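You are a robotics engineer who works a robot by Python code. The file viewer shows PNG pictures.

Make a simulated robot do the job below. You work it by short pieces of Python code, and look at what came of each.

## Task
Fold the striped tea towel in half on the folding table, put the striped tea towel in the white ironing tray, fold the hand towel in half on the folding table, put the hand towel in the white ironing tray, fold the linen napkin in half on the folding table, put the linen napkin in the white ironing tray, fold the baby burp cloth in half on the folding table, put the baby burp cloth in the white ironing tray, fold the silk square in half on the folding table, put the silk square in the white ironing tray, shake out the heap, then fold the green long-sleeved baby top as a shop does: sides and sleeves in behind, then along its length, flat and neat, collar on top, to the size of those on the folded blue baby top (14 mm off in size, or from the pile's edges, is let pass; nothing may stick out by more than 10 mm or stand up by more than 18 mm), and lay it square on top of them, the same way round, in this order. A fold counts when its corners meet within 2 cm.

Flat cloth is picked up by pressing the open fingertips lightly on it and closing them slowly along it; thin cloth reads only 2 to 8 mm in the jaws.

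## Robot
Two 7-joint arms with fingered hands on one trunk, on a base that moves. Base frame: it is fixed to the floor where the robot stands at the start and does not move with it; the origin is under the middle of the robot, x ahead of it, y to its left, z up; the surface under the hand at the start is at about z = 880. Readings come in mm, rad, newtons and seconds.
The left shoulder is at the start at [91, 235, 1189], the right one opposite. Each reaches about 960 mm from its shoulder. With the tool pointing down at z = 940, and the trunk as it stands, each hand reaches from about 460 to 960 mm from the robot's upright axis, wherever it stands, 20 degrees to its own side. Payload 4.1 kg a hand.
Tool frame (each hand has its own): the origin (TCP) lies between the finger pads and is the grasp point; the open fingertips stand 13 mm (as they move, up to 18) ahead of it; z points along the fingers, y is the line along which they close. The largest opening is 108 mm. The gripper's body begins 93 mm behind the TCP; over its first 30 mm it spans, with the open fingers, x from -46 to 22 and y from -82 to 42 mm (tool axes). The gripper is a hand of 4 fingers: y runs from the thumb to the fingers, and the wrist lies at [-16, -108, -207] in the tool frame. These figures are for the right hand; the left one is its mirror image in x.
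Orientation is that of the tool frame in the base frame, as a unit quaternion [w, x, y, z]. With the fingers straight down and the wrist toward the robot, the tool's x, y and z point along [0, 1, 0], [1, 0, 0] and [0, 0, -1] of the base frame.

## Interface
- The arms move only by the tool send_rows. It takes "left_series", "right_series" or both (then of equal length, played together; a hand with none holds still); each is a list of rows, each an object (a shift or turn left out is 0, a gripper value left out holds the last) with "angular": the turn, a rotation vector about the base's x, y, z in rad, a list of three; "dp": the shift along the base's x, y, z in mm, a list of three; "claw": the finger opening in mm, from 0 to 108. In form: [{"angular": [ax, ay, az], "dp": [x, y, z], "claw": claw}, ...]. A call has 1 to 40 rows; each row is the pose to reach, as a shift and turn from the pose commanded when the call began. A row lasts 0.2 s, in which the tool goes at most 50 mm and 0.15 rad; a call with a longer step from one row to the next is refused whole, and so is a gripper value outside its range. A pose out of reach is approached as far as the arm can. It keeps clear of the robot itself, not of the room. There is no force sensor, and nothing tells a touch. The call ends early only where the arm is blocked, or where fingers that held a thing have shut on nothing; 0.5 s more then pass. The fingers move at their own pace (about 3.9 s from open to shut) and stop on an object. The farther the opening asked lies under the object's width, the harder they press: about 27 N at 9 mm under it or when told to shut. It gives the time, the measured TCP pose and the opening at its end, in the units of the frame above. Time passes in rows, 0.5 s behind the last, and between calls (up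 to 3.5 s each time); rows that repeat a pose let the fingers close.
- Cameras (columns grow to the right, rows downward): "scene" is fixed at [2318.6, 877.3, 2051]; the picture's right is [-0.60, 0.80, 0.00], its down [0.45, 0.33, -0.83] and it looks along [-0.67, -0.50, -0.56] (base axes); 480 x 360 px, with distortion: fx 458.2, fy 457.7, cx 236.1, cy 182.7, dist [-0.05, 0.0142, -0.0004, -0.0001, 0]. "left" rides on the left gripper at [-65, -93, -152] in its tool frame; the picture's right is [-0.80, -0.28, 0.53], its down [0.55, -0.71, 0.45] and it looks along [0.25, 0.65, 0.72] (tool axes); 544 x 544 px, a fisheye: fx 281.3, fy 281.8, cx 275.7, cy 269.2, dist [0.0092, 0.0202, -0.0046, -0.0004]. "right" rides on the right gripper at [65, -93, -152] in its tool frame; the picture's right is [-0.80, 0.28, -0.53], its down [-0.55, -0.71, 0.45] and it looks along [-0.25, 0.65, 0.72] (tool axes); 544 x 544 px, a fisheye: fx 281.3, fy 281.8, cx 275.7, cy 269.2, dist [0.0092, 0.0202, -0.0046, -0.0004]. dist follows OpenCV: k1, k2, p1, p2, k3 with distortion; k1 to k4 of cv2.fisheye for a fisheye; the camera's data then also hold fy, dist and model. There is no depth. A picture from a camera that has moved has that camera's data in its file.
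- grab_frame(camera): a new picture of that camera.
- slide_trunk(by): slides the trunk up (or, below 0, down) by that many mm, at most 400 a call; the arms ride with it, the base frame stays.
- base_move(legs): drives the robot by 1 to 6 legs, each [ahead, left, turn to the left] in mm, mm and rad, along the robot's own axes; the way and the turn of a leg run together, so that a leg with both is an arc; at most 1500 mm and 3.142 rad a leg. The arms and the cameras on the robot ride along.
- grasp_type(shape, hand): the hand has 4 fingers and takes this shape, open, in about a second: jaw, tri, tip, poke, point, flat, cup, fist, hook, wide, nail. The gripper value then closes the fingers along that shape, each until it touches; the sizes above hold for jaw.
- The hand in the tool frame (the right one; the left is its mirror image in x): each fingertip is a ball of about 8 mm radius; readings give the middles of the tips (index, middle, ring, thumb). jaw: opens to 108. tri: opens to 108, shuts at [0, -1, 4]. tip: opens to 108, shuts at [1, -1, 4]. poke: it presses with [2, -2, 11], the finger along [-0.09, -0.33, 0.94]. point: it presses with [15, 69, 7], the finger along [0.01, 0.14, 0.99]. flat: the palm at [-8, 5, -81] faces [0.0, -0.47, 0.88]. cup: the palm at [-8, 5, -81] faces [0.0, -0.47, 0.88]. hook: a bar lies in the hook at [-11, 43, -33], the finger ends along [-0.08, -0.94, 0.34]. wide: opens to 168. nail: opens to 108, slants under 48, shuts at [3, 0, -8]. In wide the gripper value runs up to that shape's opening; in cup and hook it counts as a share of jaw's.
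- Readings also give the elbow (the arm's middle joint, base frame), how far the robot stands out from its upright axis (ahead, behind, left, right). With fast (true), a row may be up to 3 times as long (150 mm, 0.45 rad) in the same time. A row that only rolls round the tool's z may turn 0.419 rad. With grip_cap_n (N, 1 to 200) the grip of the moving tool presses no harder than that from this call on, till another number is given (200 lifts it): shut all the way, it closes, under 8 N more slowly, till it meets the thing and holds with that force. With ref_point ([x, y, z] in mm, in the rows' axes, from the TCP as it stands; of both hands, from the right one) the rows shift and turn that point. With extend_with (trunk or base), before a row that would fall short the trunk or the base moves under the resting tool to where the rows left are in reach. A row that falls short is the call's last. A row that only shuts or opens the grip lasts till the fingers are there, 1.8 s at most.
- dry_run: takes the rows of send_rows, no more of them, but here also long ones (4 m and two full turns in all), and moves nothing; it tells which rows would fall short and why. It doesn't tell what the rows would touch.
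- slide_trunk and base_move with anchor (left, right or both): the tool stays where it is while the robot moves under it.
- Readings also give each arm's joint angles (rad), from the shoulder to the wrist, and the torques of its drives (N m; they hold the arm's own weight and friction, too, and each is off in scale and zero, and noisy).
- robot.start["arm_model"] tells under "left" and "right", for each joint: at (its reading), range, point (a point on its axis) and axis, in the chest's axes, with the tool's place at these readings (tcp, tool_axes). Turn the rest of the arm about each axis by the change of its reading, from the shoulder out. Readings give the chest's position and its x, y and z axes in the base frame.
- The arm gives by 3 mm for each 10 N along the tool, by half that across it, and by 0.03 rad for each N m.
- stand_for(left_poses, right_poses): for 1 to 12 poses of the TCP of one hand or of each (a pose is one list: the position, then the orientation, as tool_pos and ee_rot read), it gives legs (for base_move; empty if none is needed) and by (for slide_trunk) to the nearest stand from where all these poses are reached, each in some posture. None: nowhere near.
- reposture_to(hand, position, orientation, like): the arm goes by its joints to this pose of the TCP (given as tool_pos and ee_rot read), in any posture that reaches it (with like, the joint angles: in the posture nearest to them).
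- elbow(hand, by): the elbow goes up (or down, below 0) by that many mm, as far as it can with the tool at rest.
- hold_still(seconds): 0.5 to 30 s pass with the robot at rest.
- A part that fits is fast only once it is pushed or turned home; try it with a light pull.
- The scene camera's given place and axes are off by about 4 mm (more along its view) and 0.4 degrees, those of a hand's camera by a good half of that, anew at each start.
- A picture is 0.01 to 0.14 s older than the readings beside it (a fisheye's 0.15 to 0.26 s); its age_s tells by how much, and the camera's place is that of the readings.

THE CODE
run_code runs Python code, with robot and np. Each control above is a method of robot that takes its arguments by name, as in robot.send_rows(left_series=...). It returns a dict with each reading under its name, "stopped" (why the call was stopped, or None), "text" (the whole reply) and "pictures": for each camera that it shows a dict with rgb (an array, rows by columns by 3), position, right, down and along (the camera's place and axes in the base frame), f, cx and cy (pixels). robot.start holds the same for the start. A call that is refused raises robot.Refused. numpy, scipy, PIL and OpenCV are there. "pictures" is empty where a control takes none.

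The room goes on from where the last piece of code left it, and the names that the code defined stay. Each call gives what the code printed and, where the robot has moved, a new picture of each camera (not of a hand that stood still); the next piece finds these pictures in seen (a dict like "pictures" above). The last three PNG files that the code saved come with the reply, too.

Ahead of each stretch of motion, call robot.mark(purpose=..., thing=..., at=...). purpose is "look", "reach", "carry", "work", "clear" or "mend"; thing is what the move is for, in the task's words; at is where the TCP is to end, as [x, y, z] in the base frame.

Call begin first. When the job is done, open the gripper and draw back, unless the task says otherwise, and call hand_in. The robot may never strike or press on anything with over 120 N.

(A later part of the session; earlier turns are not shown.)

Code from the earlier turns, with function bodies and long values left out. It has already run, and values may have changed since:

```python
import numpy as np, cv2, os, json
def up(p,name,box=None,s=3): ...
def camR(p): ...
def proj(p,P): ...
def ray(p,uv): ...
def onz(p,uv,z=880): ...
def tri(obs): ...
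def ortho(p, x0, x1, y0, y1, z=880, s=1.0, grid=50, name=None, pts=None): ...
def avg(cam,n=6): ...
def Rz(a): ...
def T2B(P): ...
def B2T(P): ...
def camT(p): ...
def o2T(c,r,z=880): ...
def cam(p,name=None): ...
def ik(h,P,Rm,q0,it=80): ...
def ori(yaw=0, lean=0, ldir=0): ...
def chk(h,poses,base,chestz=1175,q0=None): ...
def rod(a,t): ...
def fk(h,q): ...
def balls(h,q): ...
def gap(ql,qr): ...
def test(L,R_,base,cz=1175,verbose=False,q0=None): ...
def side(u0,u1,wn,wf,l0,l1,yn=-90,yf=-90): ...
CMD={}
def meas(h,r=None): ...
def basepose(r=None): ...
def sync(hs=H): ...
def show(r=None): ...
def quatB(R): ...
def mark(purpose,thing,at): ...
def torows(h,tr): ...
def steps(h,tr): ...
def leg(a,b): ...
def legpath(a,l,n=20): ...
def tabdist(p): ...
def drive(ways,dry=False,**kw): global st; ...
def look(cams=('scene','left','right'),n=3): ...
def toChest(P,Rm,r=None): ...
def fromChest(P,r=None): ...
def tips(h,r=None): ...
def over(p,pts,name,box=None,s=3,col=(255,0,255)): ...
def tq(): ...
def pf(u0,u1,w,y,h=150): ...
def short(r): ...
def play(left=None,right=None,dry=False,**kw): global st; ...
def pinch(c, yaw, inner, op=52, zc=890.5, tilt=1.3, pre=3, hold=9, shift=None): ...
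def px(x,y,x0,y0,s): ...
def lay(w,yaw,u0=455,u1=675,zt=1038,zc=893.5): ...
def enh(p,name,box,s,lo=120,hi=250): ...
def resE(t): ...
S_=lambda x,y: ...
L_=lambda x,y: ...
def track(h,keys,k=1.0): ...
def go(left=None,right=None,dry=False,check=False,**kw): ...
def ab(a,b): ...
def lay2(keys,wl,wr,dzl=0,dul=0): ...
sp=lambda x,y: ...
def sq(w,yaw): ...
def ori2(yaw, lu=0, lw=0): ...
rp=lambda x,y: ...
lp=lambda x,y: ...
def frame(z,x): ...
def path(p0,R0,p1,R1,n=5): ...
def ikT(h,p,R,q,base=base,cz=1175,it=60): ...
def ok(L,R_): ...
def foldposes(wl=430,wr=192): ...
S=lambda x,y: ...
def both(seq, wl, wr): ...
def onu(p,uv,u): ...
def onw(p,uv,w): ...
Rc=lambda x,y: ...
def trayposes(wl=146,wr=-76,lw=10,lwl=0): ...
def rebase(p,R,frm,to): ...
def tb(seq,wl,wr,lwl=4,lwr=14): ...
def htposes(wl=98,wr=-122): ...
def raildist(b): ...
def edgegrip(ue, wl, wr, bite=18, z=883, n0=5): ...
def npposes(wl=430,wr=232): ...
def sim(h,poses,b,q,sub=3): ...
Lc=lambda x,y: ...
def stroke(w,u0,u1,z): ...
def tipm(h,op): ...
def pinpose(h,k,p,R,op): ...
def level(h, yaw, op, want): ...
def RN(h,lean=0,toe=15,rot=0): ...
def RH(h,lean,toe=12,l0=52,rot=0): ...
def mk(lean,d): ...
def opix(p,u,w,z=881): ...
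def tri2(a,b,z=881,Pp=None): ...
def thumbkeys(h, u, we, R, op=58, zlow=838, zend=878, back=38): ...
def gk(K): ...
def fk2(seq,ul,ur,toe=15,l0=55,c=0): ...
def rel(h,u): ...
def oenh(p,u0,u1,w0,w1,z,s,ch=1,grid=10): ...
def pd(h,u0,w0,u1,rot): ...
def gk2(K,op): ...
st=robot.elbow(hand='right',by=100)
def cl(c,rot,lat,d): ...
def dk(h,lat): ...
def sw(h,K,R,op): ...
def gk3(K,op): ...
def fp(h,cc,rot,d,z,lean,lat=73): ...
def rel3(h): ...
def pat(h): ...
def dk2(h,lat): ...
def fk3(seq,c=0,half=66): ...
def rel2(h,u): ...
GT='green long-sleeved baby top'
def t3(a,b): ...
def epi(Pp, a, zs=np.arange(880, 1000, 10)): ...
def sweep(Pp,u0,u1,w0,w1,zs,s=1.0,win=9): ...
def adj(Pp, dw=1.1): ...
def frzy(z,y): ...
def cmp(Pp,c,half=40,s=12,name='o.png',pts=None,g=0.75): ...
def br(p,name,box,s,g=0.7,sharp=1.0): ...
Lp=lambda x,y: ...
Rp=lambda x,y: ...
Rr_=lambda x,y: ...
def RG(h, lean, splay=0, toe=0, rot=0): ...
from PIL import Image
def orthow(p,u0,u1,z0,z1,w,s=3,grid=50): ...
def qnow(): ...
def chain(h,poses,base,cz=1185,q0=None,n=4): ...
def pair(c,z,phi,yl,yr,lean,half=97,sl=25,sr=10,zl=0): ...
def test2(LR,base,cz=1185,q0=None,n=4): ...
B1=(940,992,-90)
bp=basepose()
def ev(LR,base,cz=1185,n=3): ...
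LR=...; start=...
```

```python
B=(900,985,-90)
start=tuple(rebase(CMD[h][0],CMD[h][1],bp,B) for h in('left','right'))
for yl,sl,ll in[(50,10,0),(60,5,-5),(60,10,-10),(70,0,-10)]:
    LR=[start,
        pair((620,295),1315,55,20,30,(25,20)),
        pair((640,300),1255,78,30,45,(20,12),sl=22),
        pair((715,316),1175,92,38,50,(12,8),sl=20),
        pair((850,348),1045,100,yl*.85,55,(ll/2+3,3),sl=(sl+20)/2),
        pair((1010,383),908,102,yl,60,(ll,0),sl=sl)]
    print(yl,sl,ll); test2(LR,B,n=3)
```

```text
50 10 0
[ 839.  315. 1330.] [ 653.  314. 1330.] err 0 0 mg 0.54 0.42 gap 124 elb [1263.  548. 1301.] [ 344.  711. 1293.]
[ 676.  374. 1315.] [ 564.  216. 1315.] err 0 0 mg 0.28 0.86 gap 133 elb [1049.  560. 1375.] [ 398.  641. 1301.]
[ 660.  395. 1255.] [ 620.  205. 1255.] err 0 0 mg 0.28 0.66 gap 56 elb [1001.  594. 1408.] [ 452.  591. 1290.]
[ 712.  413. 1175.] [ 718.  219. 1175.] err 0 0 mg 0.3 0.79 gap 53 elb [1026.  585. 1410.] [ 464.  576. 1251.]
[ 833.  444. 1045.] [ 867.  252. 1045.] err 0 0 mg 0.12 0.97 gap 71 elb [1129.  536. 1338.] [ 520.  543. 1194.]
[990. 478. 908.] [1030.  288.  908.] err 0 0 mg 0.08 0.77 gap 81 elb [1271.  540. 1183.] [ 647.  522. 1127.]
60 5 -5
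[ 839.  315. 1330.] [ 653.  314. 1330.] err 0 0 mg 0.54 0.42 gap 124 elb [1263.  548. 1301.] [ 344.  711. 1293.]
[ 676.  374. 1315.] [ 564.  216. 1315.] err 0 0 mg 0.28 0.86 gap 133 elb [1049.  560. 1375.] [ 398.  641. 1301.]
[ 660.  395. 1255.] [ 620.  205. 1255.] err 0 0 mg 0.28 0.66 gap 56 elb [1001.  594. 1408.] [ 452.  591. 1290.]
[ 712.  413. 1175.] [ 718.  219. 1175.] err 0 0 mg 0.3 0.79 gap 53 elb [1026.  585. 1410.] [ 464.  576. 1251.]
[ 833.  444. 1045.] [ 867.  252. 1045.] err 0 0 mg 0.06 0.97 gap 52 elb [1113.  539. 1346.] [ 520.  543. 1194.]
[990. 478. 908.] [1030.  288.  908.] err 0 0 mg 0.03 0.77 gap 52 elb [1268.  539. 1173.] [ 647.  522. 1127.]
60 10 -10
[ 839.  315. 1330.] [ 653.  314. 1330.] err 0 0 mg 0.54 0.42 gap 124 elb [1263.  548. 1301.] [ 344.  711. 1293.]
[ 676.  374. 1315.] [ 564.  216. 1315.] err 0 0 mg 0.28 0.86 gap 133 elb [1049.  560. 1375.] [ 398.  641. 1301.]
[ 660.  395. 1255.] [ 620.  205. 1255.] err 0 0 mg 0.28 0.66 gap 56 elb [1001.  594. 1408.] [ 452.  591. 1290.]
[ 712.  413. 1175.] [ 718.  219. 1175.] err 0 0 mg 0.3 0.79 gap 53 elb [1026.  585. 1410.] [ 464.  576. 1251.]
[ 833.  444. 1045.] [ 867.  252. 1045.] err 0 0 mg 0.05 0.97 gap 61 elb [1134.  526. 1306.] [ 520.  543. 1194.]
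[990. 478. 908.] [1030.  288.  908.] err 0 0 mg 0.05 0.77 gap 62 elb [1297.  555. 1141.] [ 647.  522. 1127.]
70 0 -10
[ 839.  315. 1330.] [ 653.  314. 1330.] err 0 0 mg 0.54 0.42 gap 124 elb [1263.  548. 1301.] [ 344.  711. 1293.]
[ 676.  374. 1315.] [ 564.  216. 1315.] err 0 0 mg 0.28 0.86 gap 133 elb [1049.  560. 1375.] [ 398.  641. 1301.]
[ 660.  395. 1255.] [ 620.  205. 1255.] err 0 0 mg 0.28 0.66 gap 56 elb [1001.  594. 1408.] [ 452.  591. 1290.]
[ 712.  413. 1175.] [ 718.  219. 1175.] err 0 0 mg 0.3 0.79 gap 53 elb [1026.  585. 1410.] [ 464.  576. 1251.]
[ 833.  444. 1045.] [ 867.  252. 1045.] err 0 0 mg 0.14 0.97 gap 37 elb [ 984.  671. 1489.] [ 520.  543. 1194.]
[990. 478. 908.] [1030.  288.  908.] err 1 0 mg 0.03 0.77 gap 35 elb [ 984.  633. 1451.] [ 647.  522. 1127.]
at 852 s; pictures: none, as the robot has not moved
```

```python
mark('carry',GT,(990,478,915))
drive([(900,985,-90)])
LR=[pair((620,295),1315,55,20,30,(25,20),half=95),
    pair((640,300),1255,78,30,45,(20,12),sl=22),
    pair((715,316),1175,92,36,50,(12,8),sl=20,half=98),
    pair((850,348),1045,100,40,55,(0,3),sl=16,half=99),
    pair((1010,382),916,102,45,60,(-8,0),sl=12,half=99)]
ns=[12,6,5,7,9]
Lk=[(n,x[0][0],x[0][1],0) for n,x in zip(ns,LR)]; Rk=[(n,x[1][0],x[1][1],0) for n,x in zip(ns,LR)]
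print(ok(Lk,Rk))
```

```text
leg [-1.6496e+02 -1.6004e+02  1.0000e-02] least distance to the table 352.0
t 854.3 stopped None base [896.5 983.8 -89.7] chest z 1185.5
  left [ 834.5  313.8 1329.7] off cmd [0. 0. 0.] rot 0.000 open 0.0 q [ 1.68  0.77 -1.05  1.98  0.72 -1.28  1.62]
  right [ 648.5  312.7 1329.4] off cmd [0. 0. 0.] rot 0.000 open 0.0 q [ 1.4   1.45 -0.83  2.11  1.09 -1.    1.13]
OK
at 855 s; pictures: scene, right, left
```

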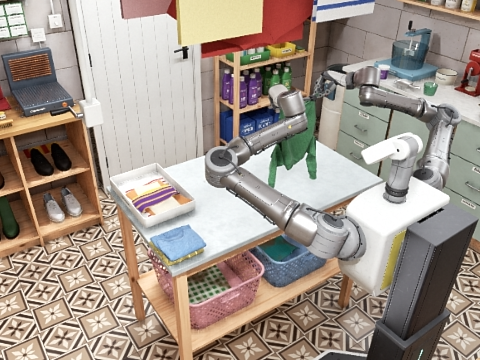

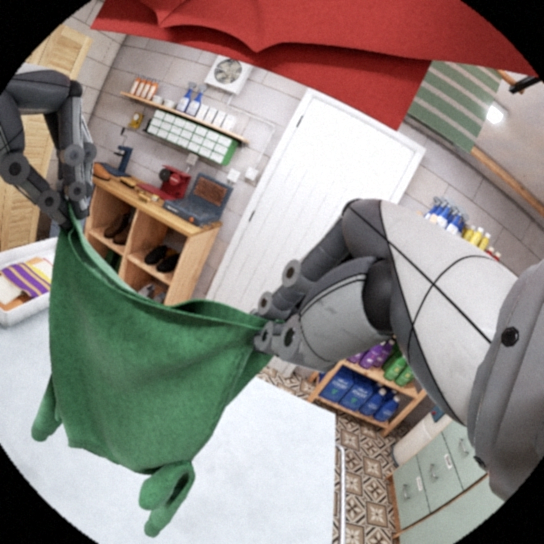

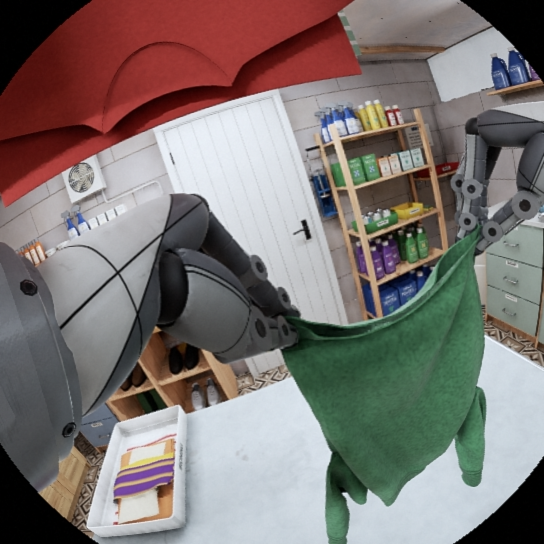

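```python
go(Lk[:3],Rk[:3],check=True,grip_cap_n=18)
```

```text
t 864.8 stopped None base [896.6 983.6 -89.7] chest z 1186.4
  left [ 711.6  414.8 1175.7] off cmd [0.1 0.9 0.7] rot 0.004 open 0.0 q [ 2.13  0.29 -1.5   1.82  1.28 -1.75  2.64]
  right [ 719.4  219.  1175.7] off cmd [1.  0.9 0.7] rot 0.005 open 0.0 q [ 1.44  0.96 -0.86  1.34  1.84 -1.22 -0.13]
at 865 s; pictures: scene, right, left
```

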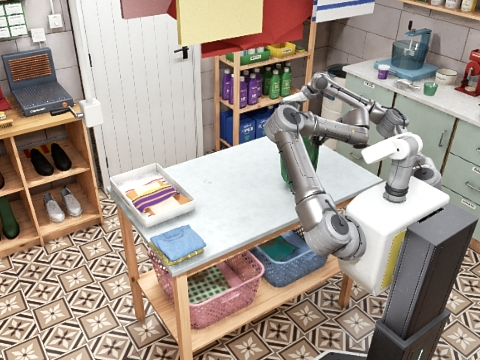

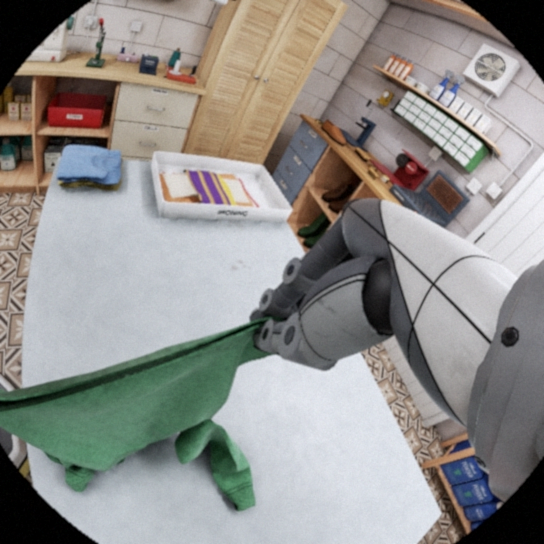

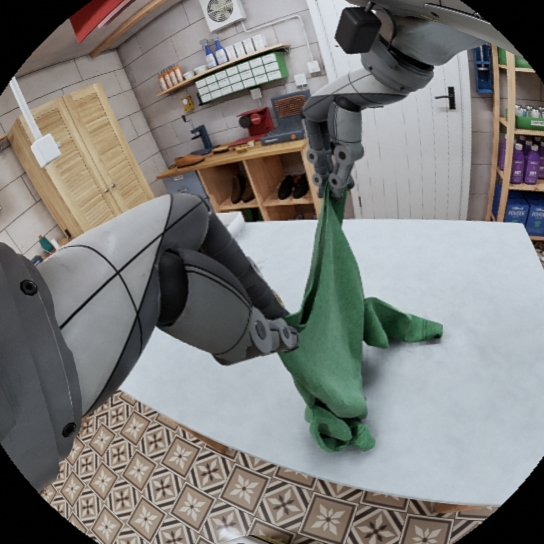

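```python
go(Lk[3:],Rk[3:],check=True)
P=look()
Image.fromarray(np.hstack([ortho(P[k],520,1080,60,560,884,1.8) for k in('left','right')])).save('o.png')
```

```text
t 869.9 stopped None base [896.6 983.6 -89.7] chest z 1185.0
  left [990.  479.5 917.4] off cmd [0.6 0.7 1.4] rot 0.005 open 0.0 q [ 1.6   0.82 -1.8   2.46  0.96 -1.57  2.92]
  right [1031.2  285.5  916.8] off cmd [0.6 0.3 0.8] rot 0.001 open 0.0 q [ 1.35  0.39 -1.21  1.33  1.45 -0.9   0.17]
at 871 s; pictures: scene, right, left, o.png
```

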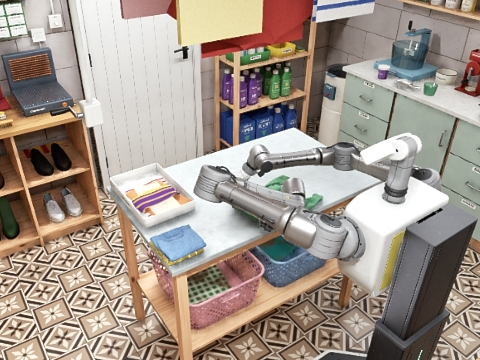

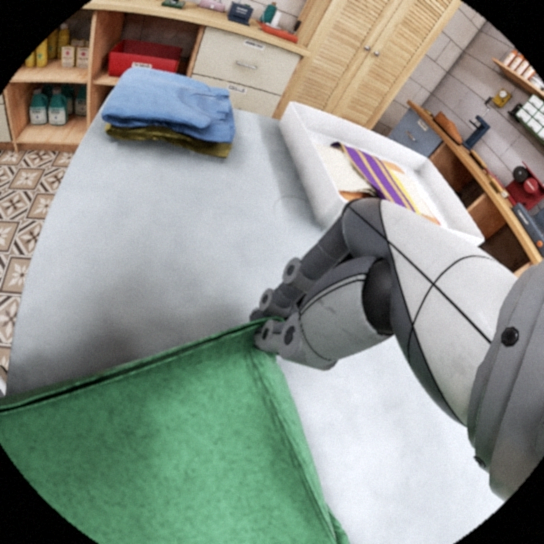

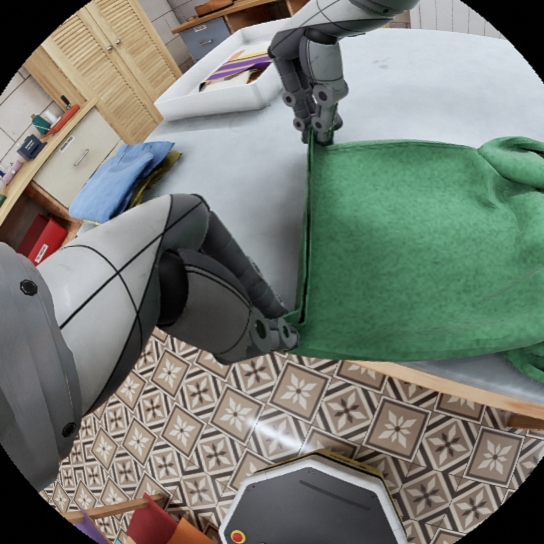

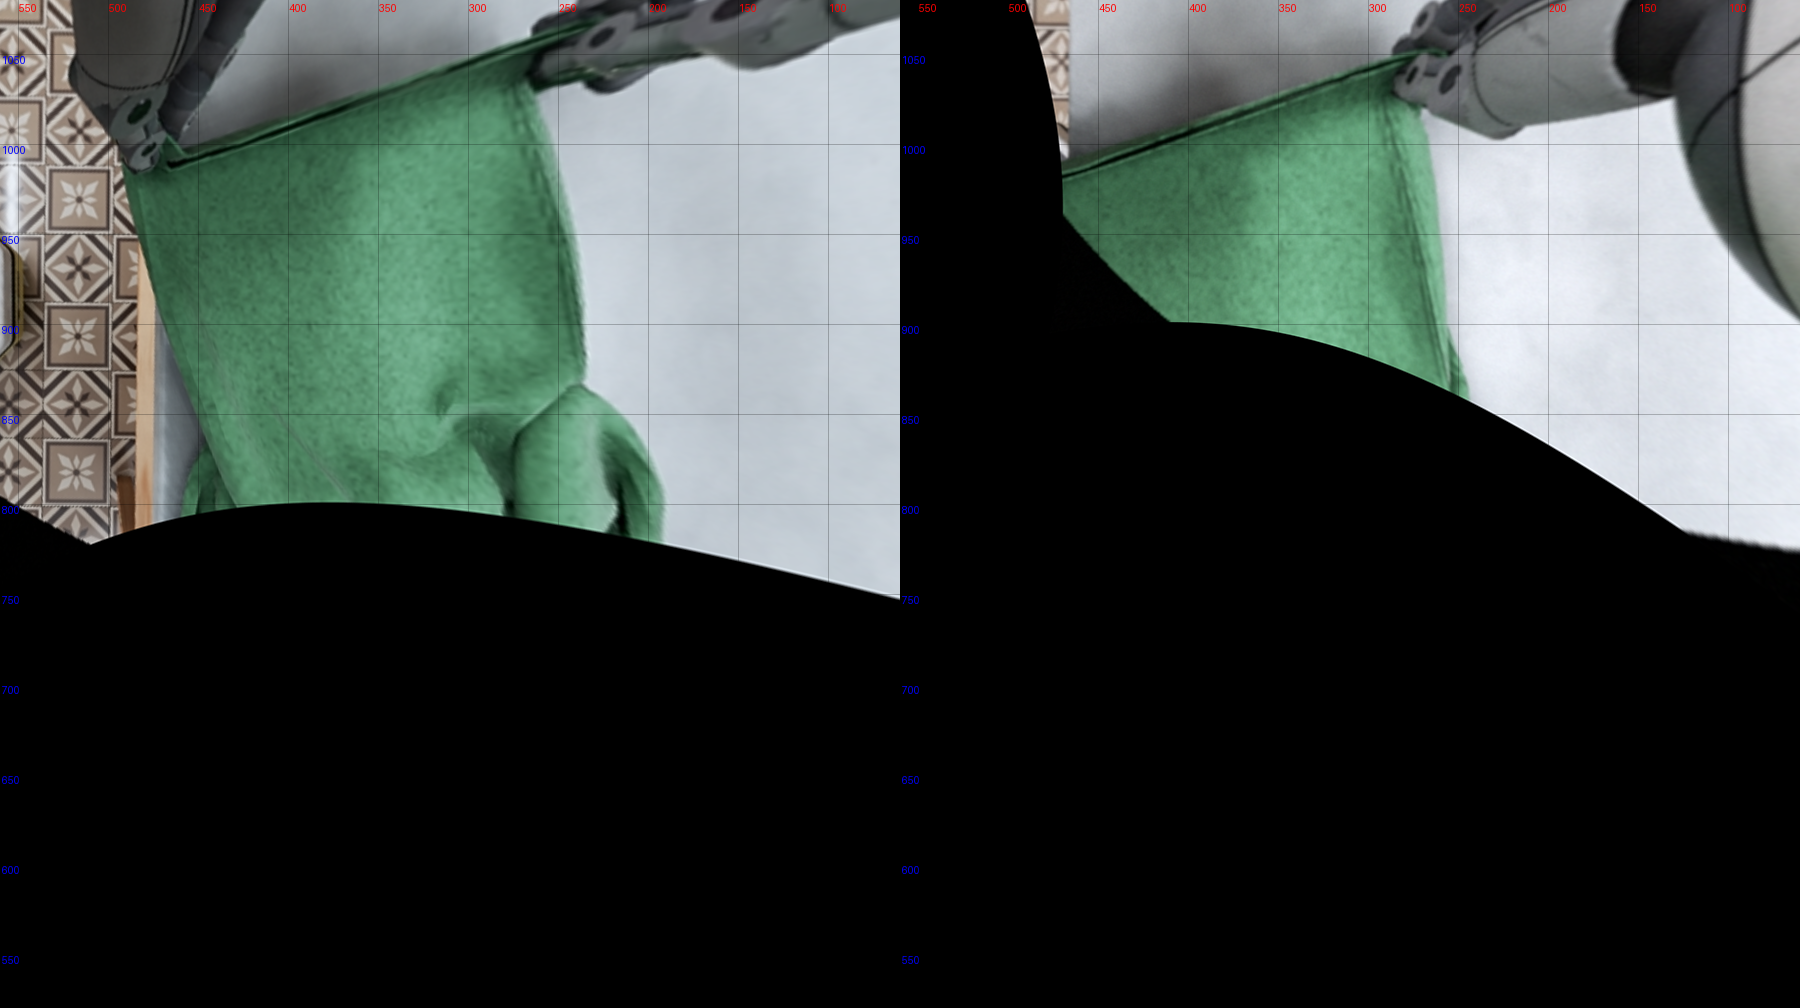

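```python
P=look(n=6)
Image.fromarray(P['scene']['rgb'][150:240,230:350]).resize((1440,1080),Image.LANCZOS).save('s.png')
ortho(P['scene'],520,1080,60,560,886,1.8,name='o.png');
```

```text
at 871 s; pictures: s.png, o.png
```

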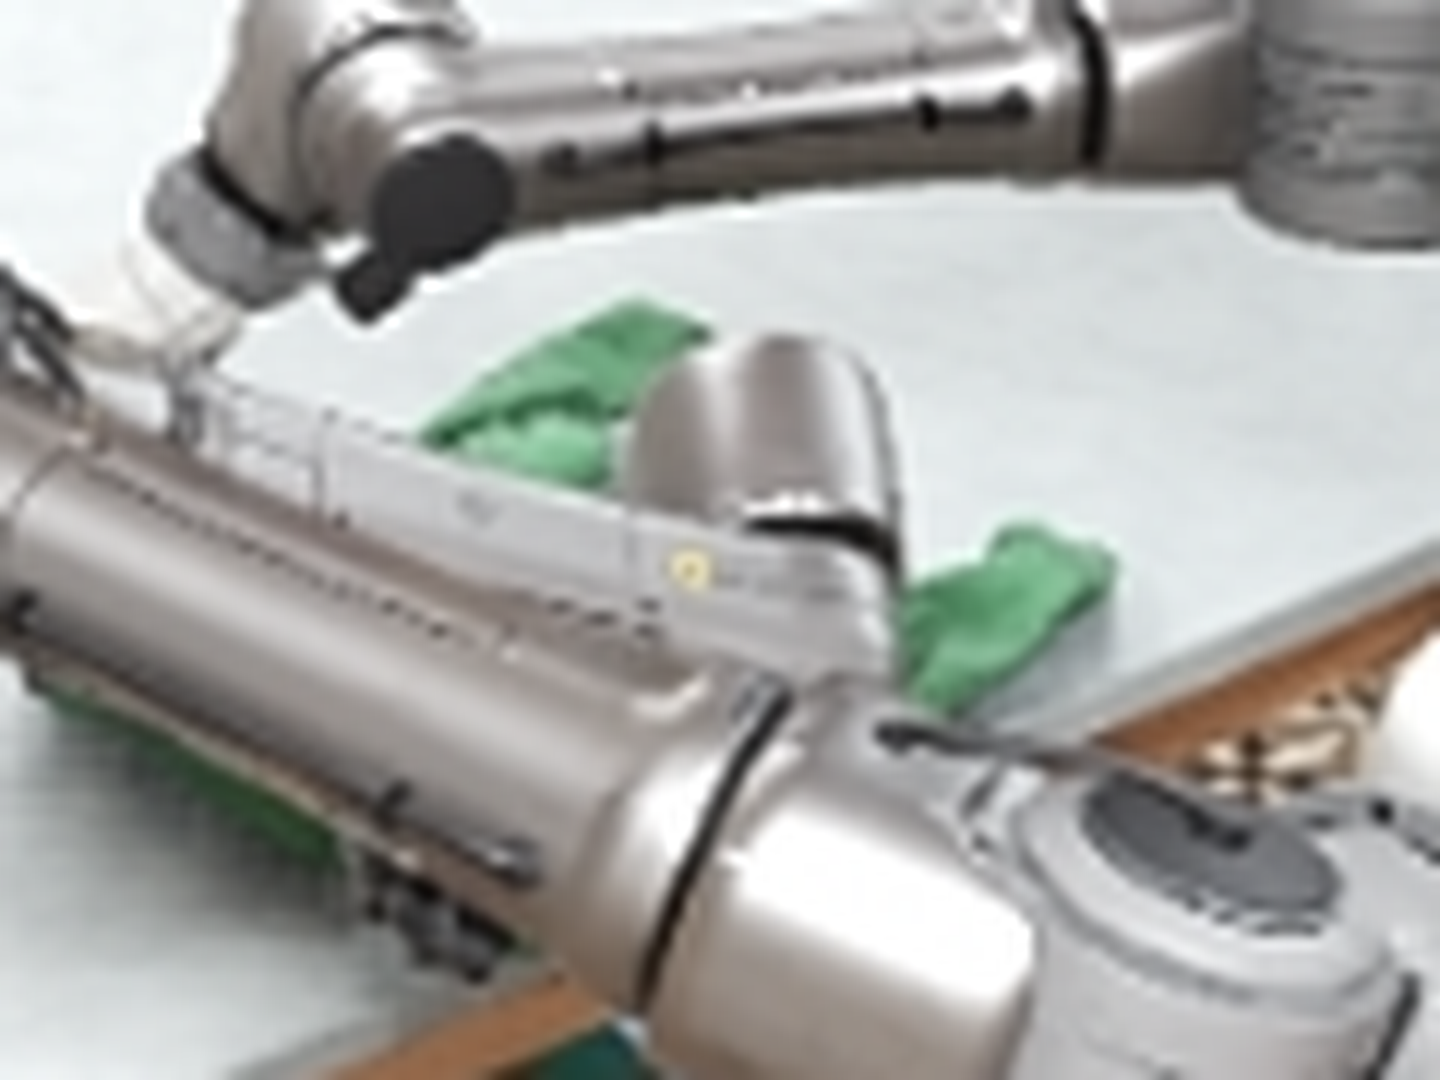

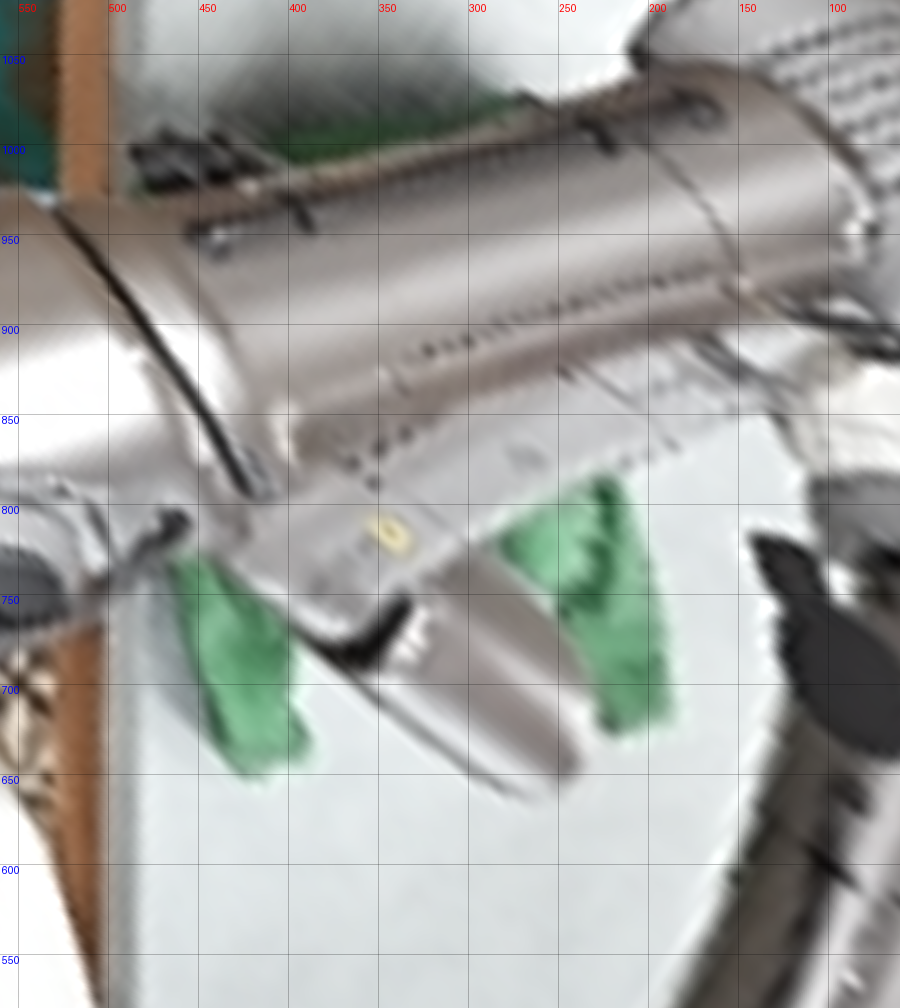

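```python
p,R=CMD['left']; y=R[:,1]; print(y)
mark('clear',GT,(1060,520,1040))
Lk=[(2,p+[2,0,-8],None,0),(8,p+[2,0,-8]+np.array([y[0],y[1],0])*22,None,46),(2,None,None,46),(4,p+[28,-6,45],None,50),(9,(1050,500,1040),RN('left',5,35),50)]
go(Lk,None,check=True)
P=look()
Image.fromarray(np.hstack([ortho(P[k],580,1100,100,560,884,2) for k in('left','scene')])).save('o.png')
```

```text
[ 0.70022527 -0.70022527 -0.1391731 ]
NOT SENT: left hand would fall short: row 21, 22, 23, 24, 25, 26, 27, 28, 29 (row 21: joint 4, 7 at its end (1 is at the shoulder); short by 11.0 mm and 0.14 rad; another posture of the arm reaches the last pose; with extend_with the robot looks for a place from which the rows are in reach)
left fingertips at the last pose, as now bent (base frame): [[1151.0, 142.0, 1037.0], [1160.0, 135.0, 1037.0], [1171.0, 119.0, 1041.0], [1162.0, 148.0, 1036.0]]
at 871 s; pictures: scene, o.png
```

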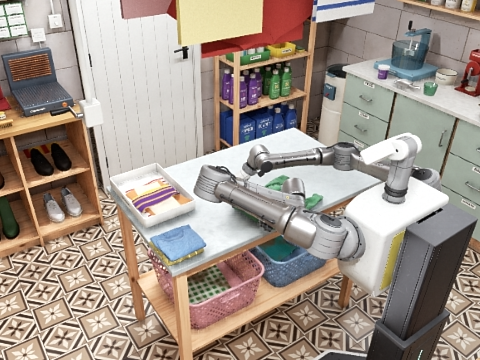

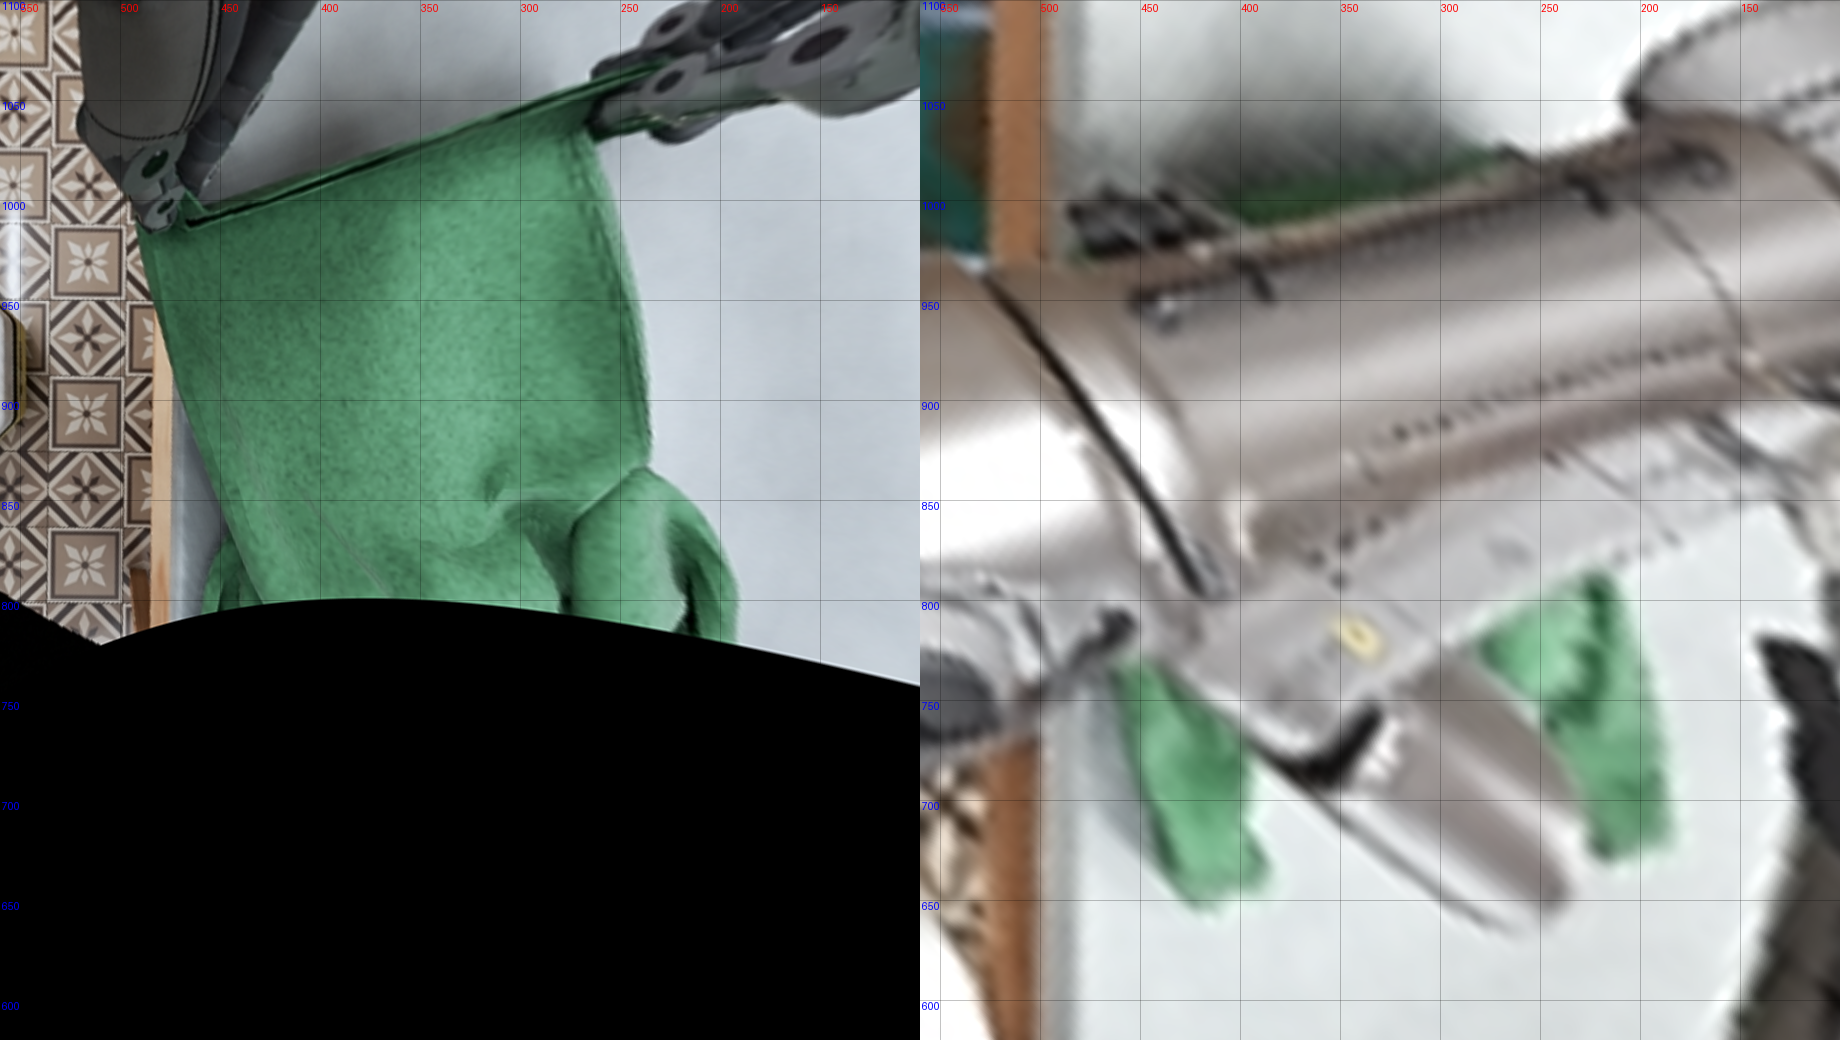

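```python
Lk=[(2,p+[2,0,-8],None,0),(8,p+[2,0,-8]+np.array([y[0],y[1],0])*22,None,46),(2,None,None,46),(4,p+[36,-14,32],RG('left',-8,10,0,30),50),(11,(1110,440,1020),RN('left',5,50),50)]
r=go(Lk,None,check=True)
if r:
    P=look()
    Image.fromarray(np.hstack([ortho(P[k],580,1100,100,560,884,2) for k in('left','scene')])).save('o.png')
```

```text
t 878.1 stopped None base [896.6 983.6 -89.7] chest z 1185.4
  left [1110.2  440.1 1021.1] off cmd [0.2 0.1 1.1] rot 0.006 open 49.5 q [ 1.96  1.47 -2.16  2.37  1.18 -0.34  0.61]
  right [1030.8  285.8  916.3] off cmd [0.2 0.7 0.3] rot 0.001 open 0.0 q [ 1.35  0.39 -1.21  1.34  1.45 -0.9   0.17]
at 878 s; pictures: scene, left, o.png
```

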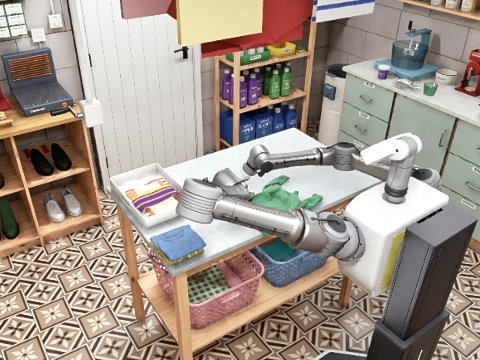

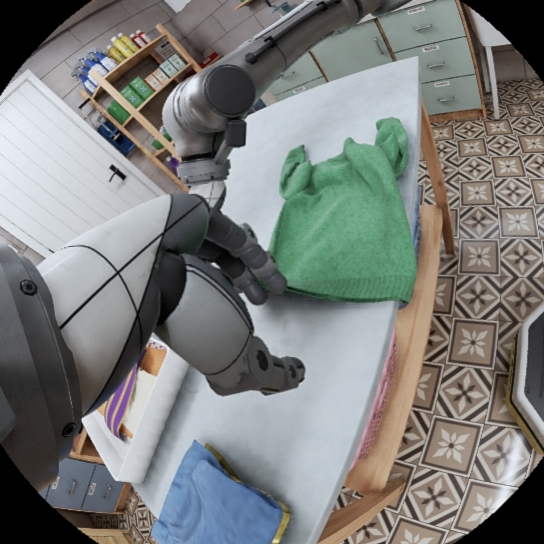

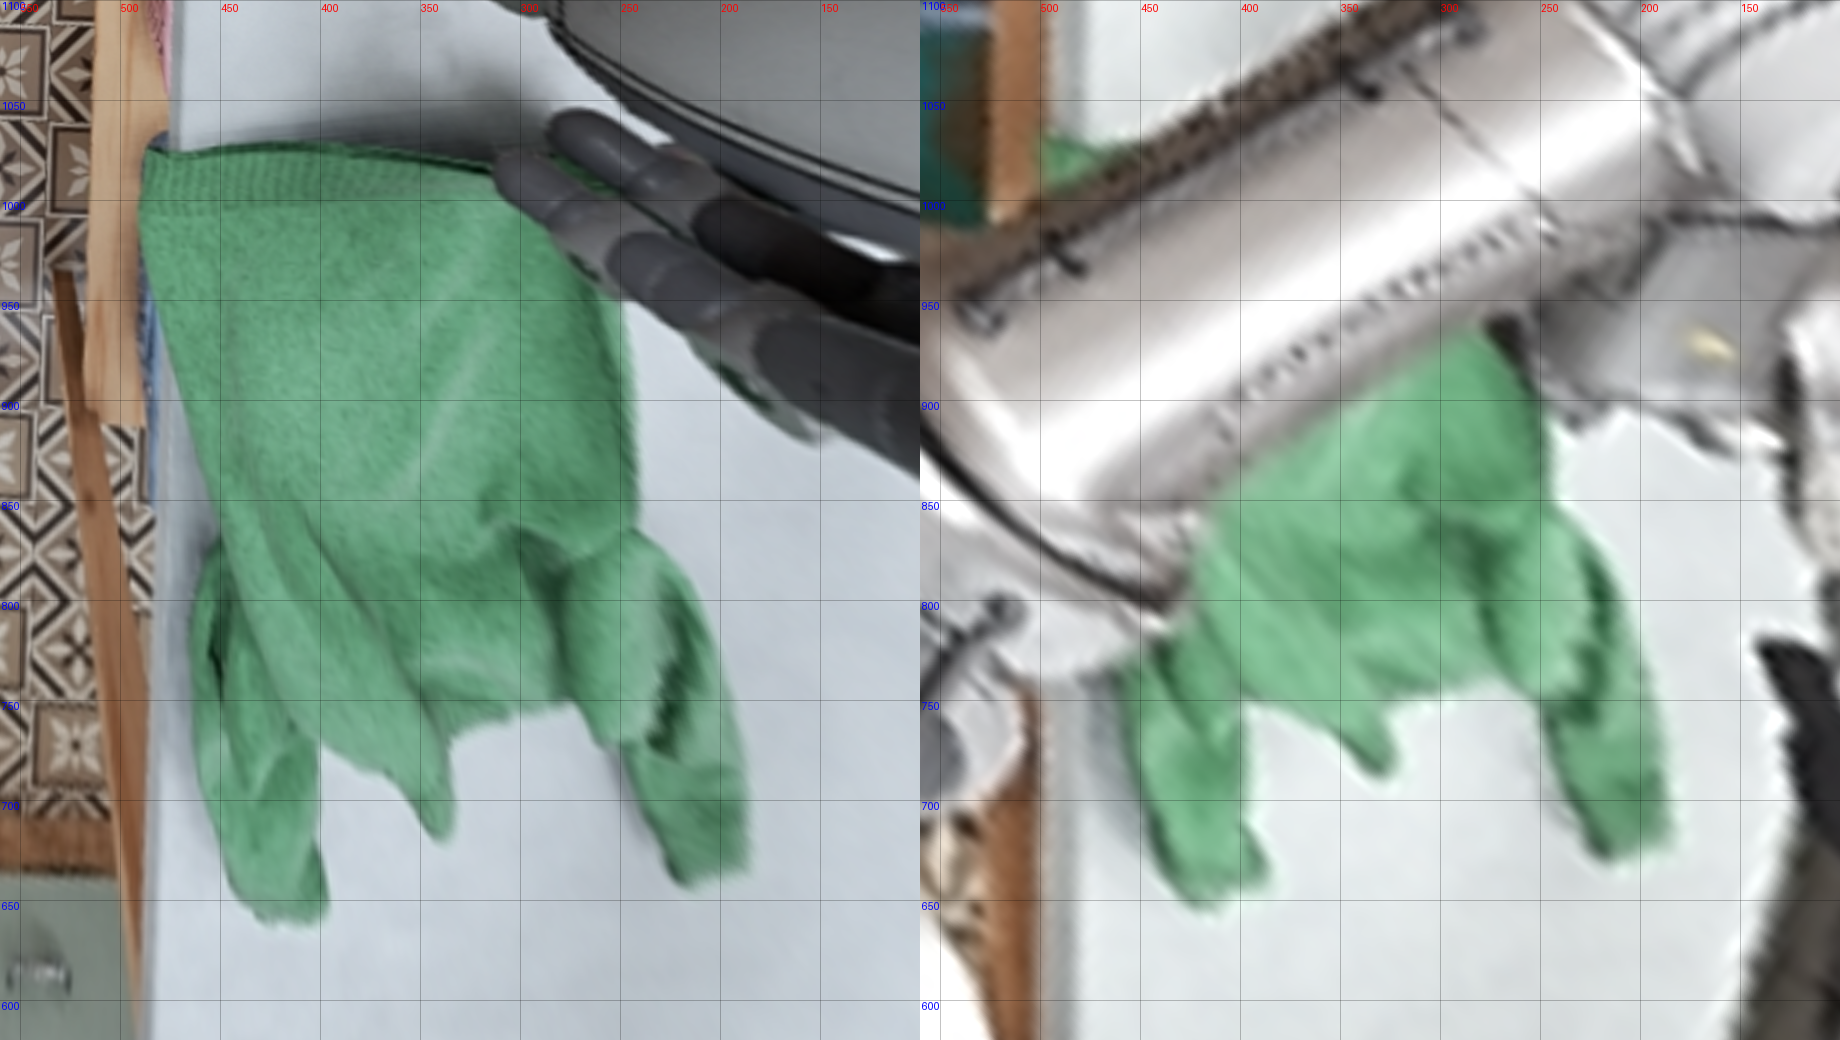

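```python
AX=np.array([-np.cos(np.radians(12)),-np.sin(np.radians(12)),0]); LL=np.array([np.sin(np.radians(12)),-np.cos(np.radians(12)),0]); HC=np.array([1048,379.5,0])
gp=lambda a,l,z: HC+a*AX+l*LL+[0,0,z]
B=basepose(); q0=qnow()
out=[]
for rot in(-10,-25,-40,-55):
  for lean in(20,35,50):
    for sp in(0,-15,-30):
        R=RG('right',lean,sp,0,rot); a=0.966*R[:,2]-0.259*R[:,0]; n=-R[:,1]
        res=chain('right',[CMD['right'],(gp(25,80,920),RG('right',10,0,0,0)),(gp(22,58,905),R)],B,q0=q0['right'],n=3)
        if res[-1][1]<2: out.append((round(np.degrees(np.arccos(a@AX))),rot,lean,sp,round(n@(-LL),2),round(-n[2],2),round(res[-1][2],2),np.round(res[-1][3])))
for o in sorted(out,key=lambda t:t[0])[:14]: print(o)
```

```text
(31, -10, 50, -30, np.float64(0.6), np.float64(0.77), np.float64(0.09), array([854., 637., 990.]))
(36, -10, 35, -30, np.float64(0.76), np.float64(0.57), np.float64(0.16), array([ 865.,  572., 1155.]))
(37, -25, 50, -15, np.float64(0.51), np.float64(0.77), np.float64(0.08), array([861., 639., 993.]))
(42, -10, 20, -30, np.float64(0.87), np.float64(0.34), np.float64(0.23), array([ 846.,  559., 1162.]))
(42, -40, 50, 0, np.float64(0.4), np.float64(0.77), np.float64(0.05), array([868., 643., 996.]))
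(45, -10, 50, -15, np.float64(0.6), np.float64(0.77), np.float64(0.23), array([791., 622., 962.]))
(45, -25, 20, -30, np.float64(0.75), np.float64(0.34), np.float64(0.08), array([ 904.,  603., 1134.]))
(46, -25, 35, -15, np.float64(0.65), np.float64(0.57), np.float64(0.18), array([ 866.,  570., 1170.]))
(49, -10, 35, -15, np.float64(0.76), np.float64(0.57), np.float64(0.12), array([ 780.,  552., 1076.]))
(49, -25, 50, 0, np.float64(0.51), np.float64(0.77), np.float64(0.21), array([802., 638., 950.]))
(52, -55, 35, 0, np.float64(0.32), np.float64(0.57), np.float64(0.02), array([ 915.,  617., 1121.]))
(53, -40, 35, 0, np.float64(0.5), np.float64(0.57), np.float64(0.17), array([ 868.,  570., 1176.]))
(55, -10, 20, -15, np.float64(0.87), np.float64(0.34), np.float64(0.2), array([ 772.,  541., 1104.]))
(55, -25, 20, -15, np.float64(0.75), np.float64(0.34), np.float64(0.24), array([ 835.,  552., 1175.]))
at 878 s; pictures: none, as the robot has not moved
```

```python
def simgap(Lk,Rk,base=None,q0=None,every=2):
    base=basepose() if base is None else base; Rb=Rz(np.radians(base[2])); Q=q0 or qnow(); cz=st['chest position'][2]
    tr={h:(track(h,k) if k else [(CMD[h][0],CMD[h][1],0)]) for h,k in(('left',Lk),('right',Rk))}
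    n=max(len(v) for v in tr.values()); G=[];E=0;M=9;lo=9999
    for i in list(range(0,n,every))+[n-1]:
        for h in tr:
            p,R,_=tr[h][min(i,len(tr[h])-1)]
            Q[h],ep,er,mg,el=ik(h,Rb.T@(np.array(p,float)-[base[0],base[1],cz])-[5,0,0],Rb.T@R,Q[h],40); E=max(E,ep+er*200); M=min(M,mg); lo=min(lo,el[2]+cz)
        G.append(round(gap(Q['left'],Q['right'])))
    return 'err',round(E),'mg',round(M,2),'min gap',min(G),'lowest elbow',round(lo)
RF=RG('right',36,-28,0,-10)
Rk=[(9,gp(28,90,920),RG('right',6,0,0,10),0),(6,gp(24,76,918),RG('right',22,-16,0,-6),0),(6,gp(22,58,907),RF,0)]
Lk=[(12,(1210,250,1030),RN('left',5,80),20)]
print(simgap(Lk,Rk),ok(Lk,Rk))
mark('work',GT,gp(22,58,907))
r=go(Lk,Rk,check=True)
if r:
    P=look()
    Image.fromarray(np.hstack([ortho(P[k],780,1120,200,520,886,3) for k in('left','right')])).save('o.png')
```

```text
('err', 0, 'mg', np.float64(0.15), 'min gap', 59, 'lowest elbow', 1104) OK
t 883.5 stopped None base [896.6 983.6 -89.7] chest z 1184.9
  left [1210.   251.1 1030.7] off cmd [-0.   1.1  0.7] rot 0.006 open 22.2 q [ 1.55  1.08 -1.48  1.13  2.48 -1.2  -1.19]
  right [1039.3  319.2  907.9] off cmd [0.8 1.  0.9] rot 0.006 open 0.0 q [ 1.46 -0.13 -1.78  1.15  0.46 -1.97  1.83]
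at 884 s; pictures: scene, right, left, o.png
```

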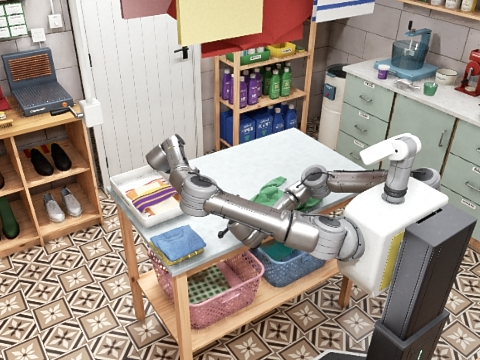

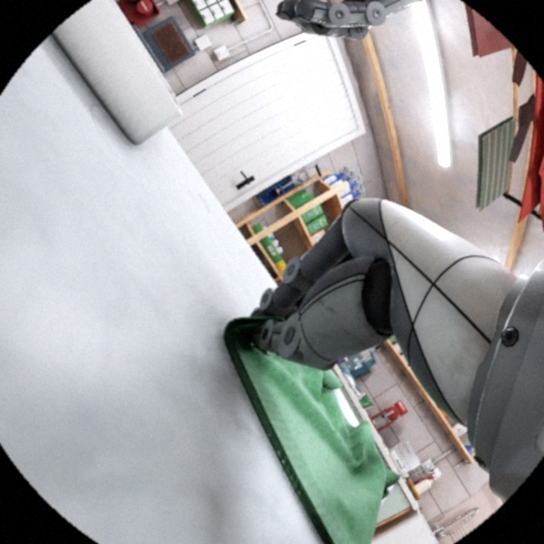

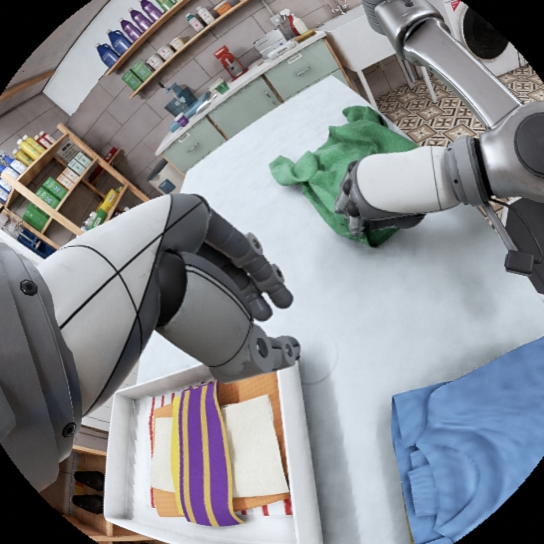

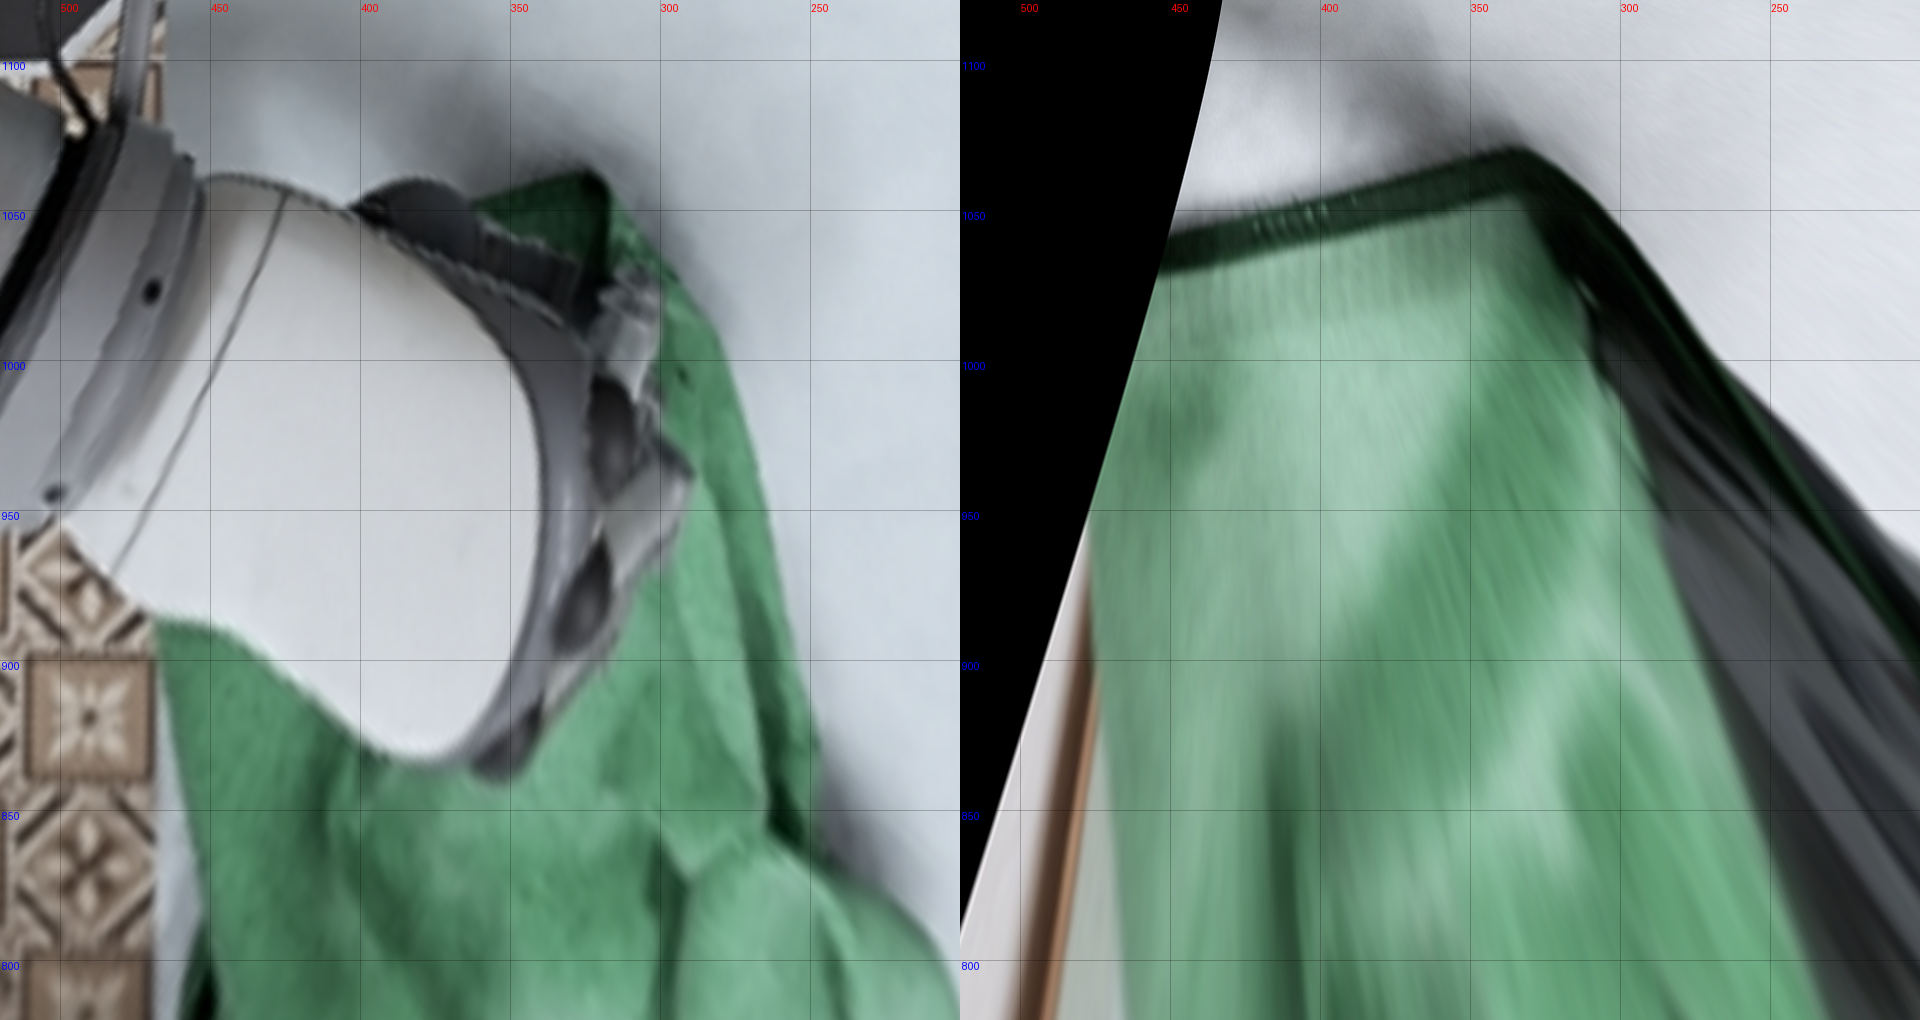

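```python
PB=P
a=P['left']['rgb'][95:275,255:435]; L1=Image.fromarray(((a/255.)**0.8*255).astype(np.uint8)).resize((960,960),Image.LANCZOS)
a=P['right']['rgb'][290:450,200:360]; R1=Image.fromarray(((a/255.)**0.6*255).astype(np.uint8)).resize((960,960),Image.LANCZOS)
Image.fromarray(np.hstack([L1,R1])).save('o.png')
ortho(P['left'],1230,1450,240,470,918,4,grid=20,name='pile.png');
print(P['right']['position'],P['left']['position'])
```

```text
[1189.25535673  430.81943607  936.7       ] [1303.49271692  333.32956205 1173.3       ]
at 884 s; pictures: o.png, pile.png
```

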